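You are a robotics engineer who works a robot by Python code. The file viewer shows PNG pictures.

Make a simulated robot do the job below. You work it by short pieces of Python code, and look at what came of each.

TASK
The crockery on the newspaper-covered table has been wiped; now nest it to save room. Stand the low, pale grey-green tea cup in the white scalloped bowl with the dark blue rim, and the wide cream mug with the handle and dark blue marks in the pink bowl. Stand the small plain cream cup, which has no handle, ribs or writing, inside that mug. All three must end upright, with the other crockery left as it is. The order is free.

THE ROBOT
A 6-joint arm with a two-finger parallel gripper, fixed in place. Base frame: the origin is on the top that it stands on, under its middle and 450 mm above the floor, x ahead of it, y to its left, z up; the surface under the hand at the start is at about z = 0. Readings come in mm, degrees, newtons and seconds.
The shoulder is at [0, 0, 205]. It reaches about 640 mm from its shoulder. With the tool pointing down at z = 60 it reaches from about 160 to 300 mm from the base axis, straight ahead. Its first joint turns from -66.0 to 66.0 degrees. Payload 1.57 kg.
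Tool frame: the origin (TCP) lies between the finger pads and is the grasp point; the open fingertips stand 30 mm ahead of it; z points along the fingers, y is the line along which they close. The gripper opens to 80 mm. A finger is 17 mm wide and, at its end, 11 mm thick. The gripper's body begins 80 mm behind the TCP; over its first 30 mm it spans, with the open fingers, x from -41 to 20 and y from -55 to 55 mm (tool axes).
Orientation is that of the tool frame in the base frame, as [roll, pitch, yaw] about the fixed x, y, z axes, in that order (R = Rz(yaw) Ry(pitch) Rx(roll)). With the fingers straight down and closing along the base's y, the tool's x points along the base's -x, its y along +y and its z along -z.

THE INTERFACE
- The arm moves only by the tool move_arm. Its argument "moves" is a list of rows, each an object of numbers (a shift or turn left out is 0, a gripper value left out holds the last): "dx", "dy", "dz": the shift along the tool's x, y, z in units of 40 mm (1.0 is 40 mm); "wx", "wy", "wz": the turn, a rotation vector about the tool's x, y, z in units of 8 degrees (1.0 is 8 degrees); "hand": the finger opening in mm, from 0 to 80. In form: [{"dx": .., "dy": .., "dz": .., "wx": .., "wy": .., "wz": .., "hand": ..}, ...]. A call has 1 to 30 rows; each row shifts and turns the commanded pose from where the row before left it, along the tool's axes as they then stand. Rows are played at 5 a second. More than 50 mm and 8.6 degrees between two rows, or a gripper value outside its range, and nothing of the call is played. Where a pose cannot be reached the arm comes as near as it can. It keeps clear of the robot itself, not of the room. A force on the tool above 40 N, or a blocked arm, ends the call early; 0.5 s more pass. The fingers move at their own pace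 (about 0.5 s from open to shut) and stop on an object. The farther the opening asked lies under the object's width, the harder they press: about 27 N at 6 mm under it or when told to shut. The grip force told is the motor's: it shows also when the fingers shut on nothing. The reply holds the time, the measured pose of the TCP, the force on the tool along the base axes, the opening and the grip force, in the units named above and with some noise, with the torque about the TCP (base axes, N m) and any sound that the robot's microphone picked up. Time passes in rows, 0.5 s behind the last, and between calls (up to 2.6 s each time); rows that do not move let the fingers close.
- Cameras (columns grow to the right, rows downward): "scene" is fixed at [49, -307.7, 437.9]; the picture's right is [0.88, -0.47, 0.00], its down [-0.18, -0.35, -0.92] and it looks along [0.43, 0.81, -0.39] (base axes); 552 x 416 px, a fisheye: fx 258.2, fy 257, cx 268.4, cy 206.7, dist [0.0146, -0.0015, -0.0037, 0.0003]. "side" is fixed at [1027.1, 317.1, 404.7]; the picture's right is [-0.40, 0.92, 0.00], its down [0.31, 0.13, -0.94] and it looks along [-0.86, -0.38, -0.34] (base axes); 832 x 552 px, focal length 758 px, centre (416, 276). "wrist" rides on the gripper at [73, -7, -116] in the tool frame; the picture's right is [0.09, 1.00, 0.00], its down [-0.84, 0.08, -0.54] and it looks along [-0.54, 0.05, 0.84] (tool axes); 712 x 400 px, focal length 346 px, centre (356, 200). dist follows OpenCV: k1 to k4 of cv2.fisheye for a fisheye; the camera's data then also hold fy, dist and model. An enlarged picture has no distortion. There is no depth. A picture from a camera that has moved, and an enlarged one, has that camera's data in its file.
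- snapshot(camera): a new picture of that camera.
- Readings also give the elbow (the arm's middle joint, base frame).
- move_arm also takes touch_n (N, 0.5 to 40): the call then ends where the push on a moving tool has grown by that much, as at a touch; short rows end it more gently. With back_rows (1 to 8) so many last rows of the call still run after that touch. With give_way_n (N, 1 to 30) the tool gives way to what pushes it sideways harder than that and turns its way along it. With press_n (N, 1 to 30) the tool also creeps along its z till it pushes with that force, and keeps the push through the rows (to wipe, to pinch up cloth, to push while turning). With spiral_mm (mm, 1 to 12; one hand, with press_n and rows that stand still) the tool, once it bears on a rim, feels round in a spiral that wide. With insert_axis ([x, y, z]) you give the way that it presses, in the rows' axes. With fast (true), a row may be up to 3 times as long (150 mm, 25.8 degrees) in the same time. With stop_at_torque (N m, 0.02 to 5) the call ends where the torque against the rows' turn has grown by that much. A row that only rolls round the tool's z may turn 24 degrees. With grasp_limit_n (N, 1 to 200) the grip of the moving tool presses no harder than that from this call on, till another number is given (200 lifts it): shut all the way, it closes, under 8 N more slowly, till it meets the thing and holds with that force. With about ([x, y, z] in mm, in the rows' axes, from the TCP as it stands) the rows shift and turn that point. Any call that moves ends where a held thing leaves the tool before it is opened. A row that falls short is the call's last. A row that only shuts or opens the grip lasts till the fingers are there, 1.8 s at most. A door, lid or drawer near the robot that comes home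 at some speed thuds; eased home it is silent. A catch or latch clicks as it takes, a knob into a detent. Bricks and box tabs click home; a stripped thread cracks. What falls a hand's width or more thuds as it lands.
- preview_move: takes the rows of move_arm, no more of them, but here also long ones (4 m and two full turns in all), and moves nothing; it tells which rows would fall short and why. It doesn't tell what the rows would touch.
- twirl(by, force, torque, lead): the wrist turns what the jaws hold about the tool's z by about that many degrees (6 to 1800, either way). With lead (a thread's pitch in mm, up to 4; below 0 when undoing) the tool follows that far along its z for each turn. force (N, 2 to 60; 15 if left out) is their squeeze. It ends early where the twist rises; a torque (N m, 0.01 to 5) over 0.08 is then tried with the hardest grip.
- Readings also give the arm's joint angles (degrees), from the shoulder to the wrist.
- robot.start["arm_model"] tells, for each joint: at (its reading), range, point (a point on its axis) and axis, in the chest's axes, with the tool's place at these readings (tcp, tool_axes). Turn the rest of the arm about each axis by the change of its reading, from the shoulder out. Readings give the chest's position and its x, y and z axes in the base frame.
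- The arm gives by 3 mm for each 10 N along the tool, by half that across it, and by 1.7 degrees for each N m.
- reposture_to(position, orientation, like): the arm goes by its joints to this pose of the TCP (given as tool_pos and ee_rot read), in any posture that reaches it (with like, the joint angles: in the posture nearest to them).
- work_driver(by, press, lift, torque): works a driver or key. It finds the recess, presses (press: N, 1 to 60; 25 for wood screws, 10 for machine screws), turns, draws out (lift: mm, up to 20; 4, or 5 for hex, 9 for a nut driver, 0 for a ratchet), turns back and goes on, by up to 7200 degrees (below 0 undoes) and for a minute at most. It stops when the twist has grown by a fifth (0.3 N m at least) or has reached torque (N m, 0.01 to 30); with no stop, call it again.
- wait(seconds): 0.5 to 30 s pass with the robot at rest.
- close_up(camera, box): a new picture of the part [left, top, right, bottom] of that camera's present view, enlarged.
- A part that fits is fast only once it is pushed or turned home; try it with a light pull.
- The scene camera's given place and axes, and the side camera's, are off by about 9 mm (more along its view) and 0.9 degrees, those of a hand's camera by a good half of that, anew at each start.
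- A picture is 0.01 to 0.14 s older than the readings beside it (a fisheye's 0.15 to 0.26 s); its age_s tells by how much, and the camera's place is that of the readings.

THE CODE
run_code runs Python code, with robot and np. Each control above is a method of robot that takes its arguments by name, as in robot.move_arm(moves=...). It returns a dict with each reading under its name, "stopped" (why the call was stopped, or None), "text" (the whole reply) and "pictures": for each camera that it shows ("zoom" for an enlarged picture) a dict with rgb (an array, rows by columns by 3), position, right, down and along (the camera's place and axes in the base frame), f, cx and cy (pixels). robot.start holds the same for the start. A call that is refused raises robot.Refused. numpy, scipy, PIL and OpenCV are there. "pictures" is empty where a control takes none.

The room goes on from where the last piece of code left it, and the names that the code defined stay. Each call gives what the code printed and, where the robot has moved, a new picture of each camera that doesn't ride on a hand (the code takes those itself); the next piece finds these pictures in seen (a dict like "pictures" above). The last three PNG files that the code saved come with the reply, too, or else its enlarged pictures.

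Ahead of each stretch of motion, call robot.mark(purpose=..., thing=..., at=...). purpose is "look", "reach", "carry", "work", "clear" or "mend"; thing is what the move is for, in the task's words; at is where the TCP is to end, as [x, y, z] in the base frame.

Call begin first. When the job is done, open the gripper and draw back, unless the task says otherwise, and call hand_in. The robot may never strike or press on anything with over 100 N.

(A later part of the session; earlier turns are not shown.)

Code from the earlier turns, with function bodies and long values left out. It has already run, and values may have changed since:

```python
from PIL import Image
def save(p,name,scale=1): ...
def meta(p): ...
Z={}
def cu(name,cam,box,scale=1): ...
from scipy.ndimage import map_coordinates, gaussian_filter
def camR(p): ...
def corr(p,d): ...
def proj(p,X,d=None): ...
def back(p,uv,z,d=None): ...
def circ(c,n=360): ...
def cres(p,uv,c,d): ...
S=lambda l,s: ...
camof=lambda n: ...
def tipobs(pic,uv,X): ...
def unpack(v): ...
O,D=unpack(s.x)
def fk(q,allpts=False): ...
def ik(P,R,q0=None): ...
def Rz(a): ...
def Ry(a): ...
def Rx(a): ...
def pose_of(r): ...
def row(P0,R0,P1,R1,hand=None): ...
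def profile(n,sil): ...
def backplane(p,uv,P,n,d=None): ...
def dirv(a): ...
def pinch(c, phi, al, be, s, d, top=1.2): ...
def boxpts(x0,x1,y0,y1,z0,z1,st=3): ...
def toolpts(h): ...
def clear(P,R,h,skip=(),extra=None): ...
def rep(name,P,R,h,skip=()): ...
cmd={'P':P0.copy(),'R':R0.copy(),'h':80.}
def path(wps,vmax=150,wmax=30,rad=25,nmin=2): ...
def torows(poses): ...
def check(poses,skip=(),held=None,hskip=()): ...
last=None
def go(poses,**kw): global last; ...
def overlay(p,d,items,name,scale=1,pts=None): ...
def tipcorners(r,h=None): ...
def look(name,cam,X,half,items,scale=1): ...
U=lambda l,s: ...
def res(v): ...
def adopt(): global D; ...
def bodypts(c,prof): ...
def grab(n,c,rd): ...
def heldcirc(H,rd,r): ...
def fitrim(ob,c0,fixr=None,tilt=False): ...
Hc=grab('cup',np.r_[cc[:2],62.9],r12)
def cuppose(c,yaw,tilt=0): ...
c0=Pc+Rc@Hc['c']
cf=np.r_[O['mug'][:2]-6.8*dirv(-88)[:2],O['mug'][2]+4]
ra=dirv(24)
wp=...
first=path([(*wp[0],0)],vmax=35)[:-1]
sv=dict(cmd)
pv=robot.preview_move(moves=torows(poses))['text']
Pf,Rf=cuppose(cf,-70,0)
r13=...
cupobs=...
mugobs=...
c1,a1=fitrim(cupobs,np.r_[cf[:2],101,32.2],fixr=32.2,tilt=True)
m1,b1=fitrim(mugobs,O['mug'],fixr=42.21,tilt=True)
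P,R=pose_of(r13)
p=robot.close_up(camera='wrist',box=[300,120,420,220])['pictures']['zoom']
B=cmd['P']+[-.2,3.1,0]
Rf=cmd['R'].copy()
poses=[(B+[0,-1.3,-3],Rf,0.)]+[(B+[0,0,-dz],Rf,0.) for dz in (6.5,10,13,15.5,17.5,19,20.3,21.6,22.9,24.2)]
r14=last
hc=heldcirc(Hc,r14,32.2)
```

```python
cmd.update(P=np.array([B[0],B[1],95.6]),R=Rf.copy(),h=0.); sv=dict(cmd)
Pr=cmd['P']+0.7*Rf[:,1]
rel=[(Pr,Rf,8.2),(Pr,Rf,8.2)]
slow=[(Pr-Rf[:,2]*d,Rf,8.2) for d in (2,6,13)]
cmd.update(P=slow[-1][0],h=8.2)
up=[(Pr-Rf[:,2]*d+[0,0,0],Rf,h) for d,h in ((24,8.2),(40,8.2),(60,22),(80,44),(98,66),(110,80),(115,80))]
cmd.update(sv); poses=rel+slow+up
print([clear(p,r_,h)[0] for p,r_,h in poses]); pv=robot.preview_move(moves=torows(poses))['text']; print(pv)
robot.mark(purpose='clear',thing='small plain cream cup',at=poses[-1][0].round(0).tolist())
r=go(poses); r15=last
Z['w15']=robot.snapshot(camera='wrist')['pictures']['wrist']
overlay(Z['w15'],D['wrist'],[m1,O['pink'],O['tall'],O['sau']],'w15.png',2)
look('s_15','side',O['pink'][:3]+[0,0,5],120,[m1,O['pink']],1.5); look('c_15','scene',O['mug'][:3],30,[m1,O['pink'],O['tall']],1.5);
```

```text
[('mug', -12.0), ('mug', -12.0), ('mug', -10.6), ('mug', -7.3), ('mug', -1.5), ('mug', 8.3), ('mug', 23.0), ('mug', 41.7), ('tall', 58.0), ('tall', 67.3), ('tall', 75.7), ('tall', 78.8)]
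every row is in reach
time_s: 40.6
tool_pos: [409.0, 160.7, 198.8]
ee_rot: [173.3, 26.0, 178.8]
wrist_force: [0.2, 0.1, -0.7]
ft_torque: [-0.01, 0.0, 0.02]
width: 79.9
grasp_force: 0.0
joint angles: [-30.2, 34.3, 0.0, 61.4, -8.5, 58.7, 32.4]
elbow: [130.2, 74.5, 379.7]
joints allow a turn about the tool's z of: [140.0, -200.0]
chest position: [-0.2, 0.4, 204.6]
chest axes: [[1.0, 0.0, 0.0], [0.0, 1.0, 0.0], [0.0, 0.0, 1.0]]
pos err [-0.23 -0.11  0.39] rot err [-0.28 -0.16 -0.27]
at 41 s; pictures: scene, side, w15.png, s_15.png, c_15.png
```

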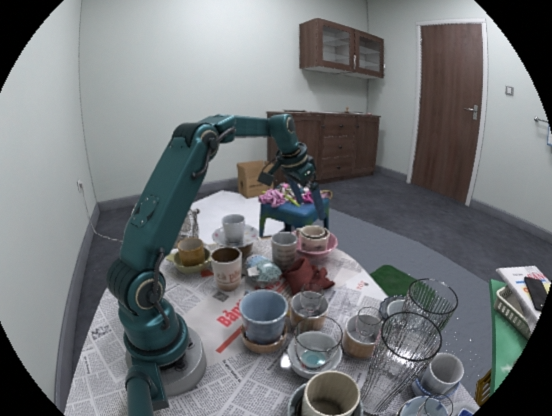

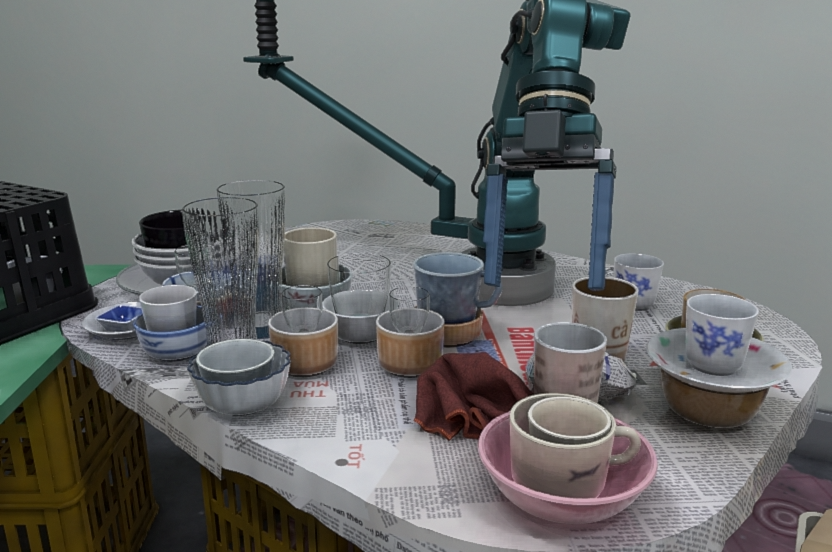

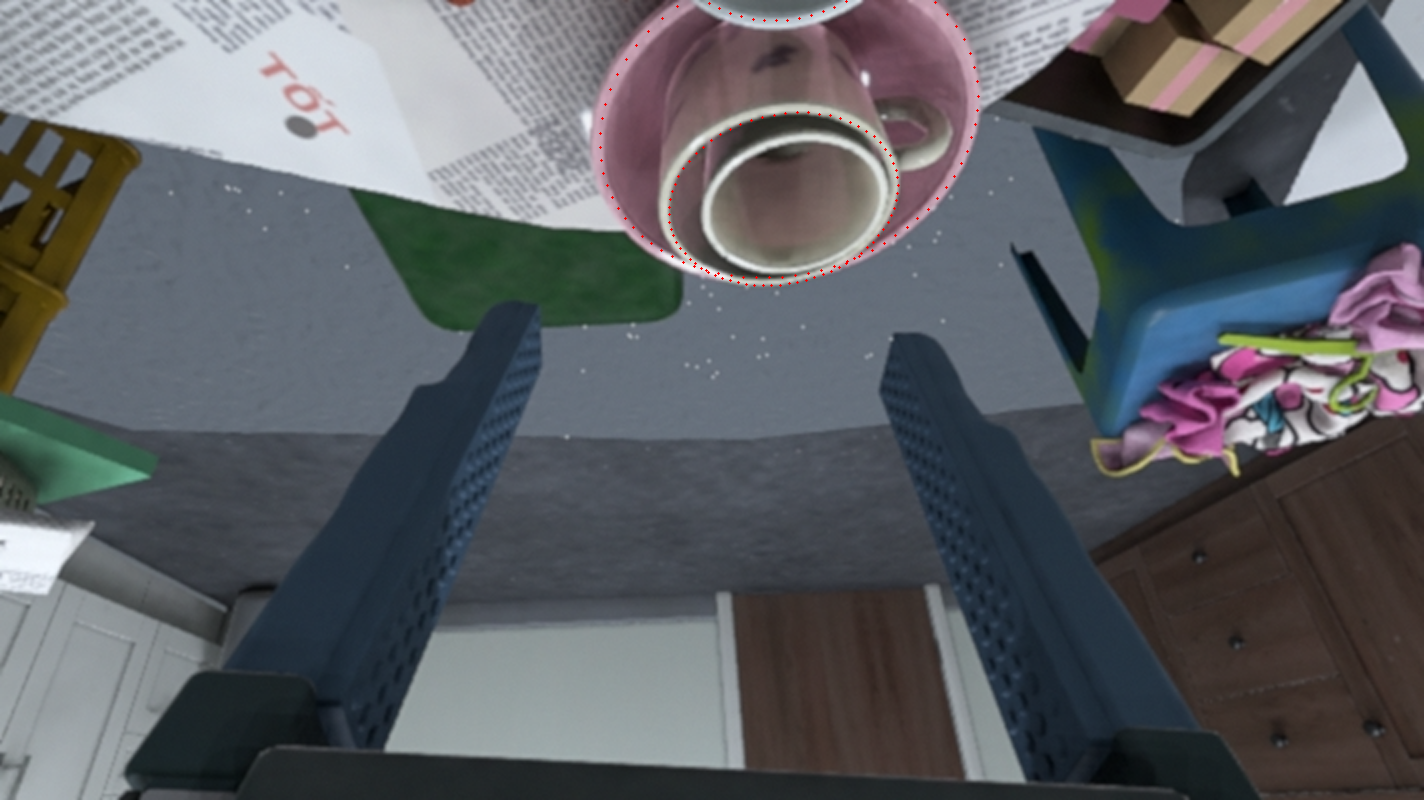

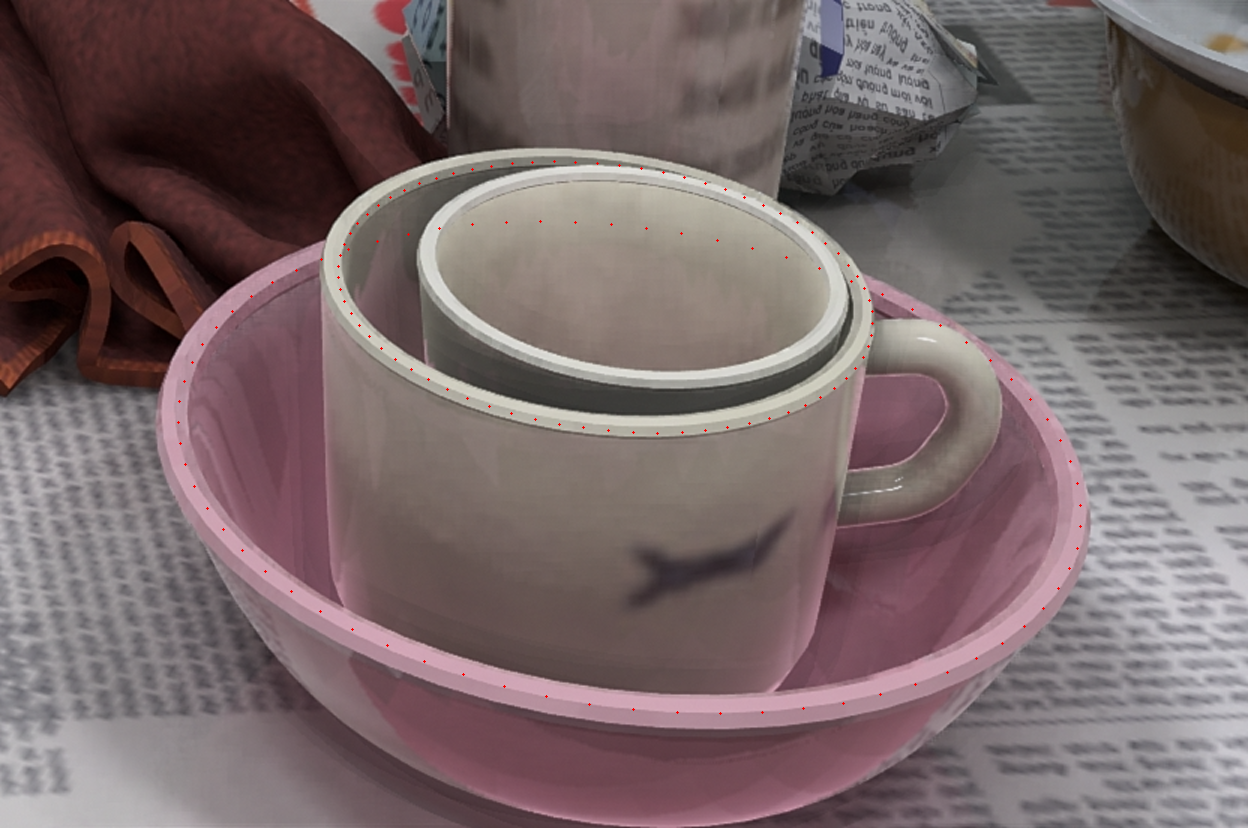

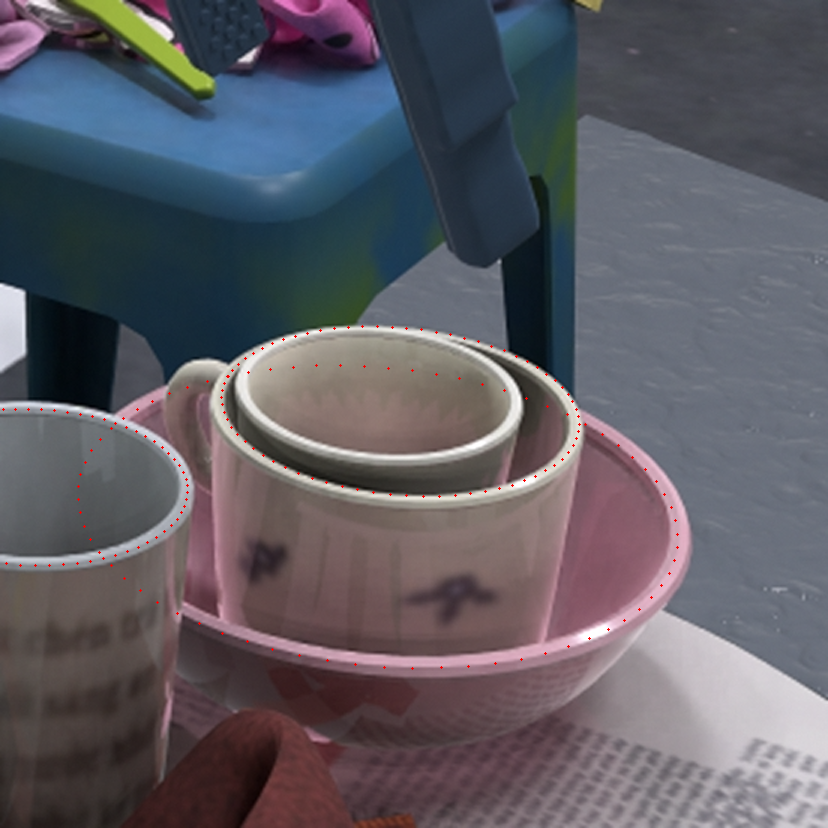

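```python
fitrim([('s_15',U([(427,255),(450,207),(520,180),(600,173),(700,187),(790,226),(838,285),(810,340),(740,372),(670,380),(560,365),(470,320)],1.5)),
('w15',U([(706,213),(725,168),(790,136),(850,143),(882,185),(860,240),(790,270),(730,257)],2)),
('c_15',U([(242,385),(275,347),(360,331),(450,346),(516,405),(490,443),(410,459),(310,443)],1.5))],np.r_[470,206,78,32.5],tilt=True)
fitrim([('s_15',U([(331,258),(360,205),(440,168),(540,155),(840,255),(865,310),(830,380),(750,417),(650,427),(530,412),(420,372),(350,315)],1.5)),
('w15',U([(663,210),(690,150),(790,108),(865,125),(895,180),(760,281),(690,258)],2))],m1,fixr=42.3,tilt=True)
A=robot.start['pictures']['side']['rgb'].astype(float); Bn=robot.snapshot(camera='side')['pictures']['side']['rgb'].astype(float)
df=np.clip(np.abs(gaussian_filter(A-Bn*A.mean()/Bn.mean(),(1,1,0))).max(2)*4,0,255)
Image.fromarray(df.astype(np.uint8)).resize((1248,828)).save('diff.png')
cu('fin','side',[60,160,480,440]);
```

```text
centre [466.95 204.4   77.85] r 32.53 tilt deg [-0.06  0.04] rms 0.31
centre [468.16 199.26  75.02] r 42.3 tilt deg [0.36 0.35] rms 0.21
fin (552, 832, 3) 1494.9 703.8 228.7
at 41 s; pictures: diff.png, fin.png
```

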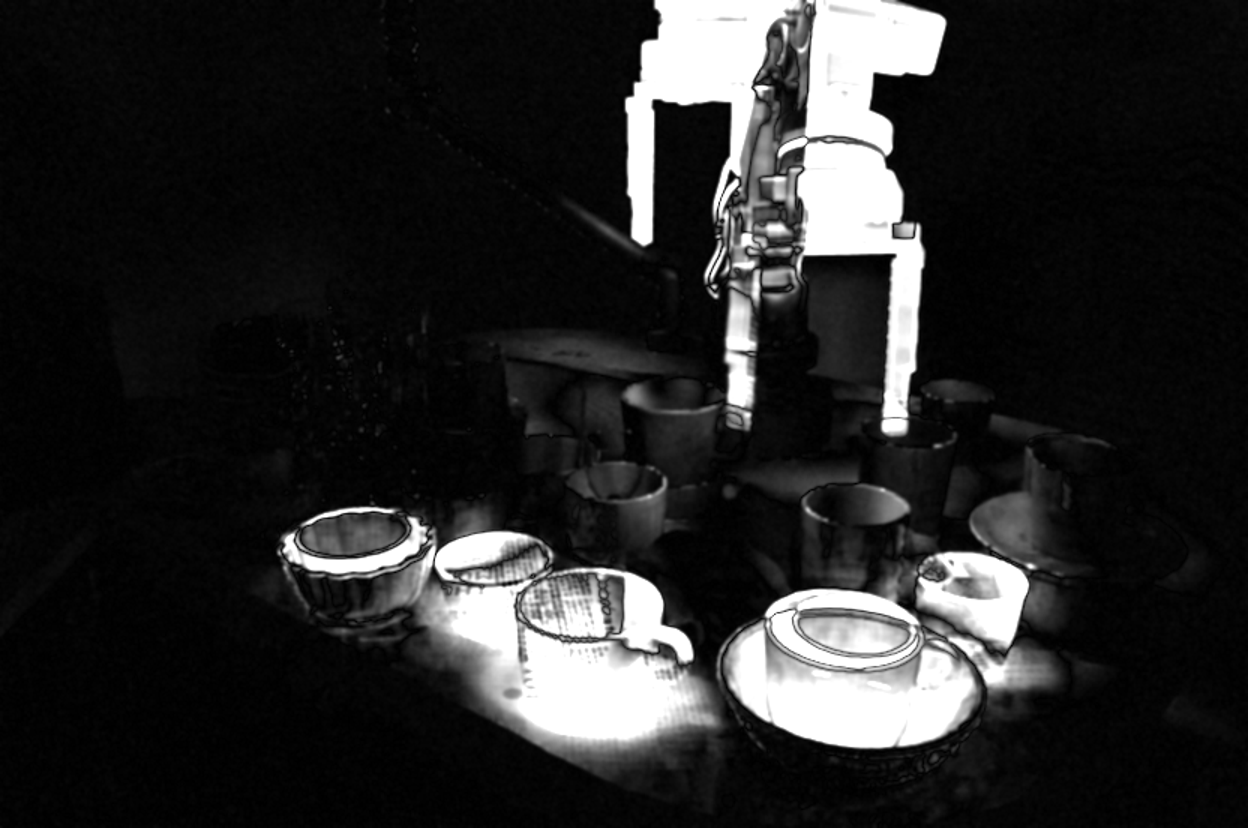

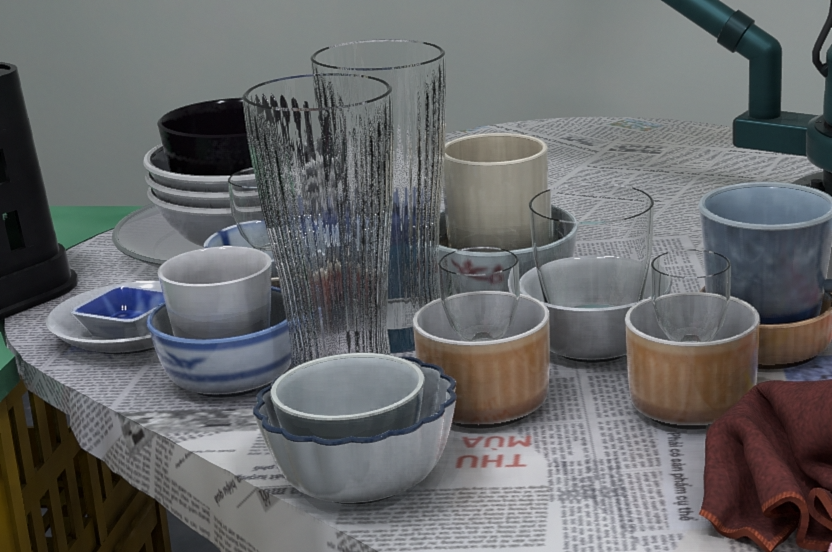

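Request:
hand_in()

```text
Handed in.
```

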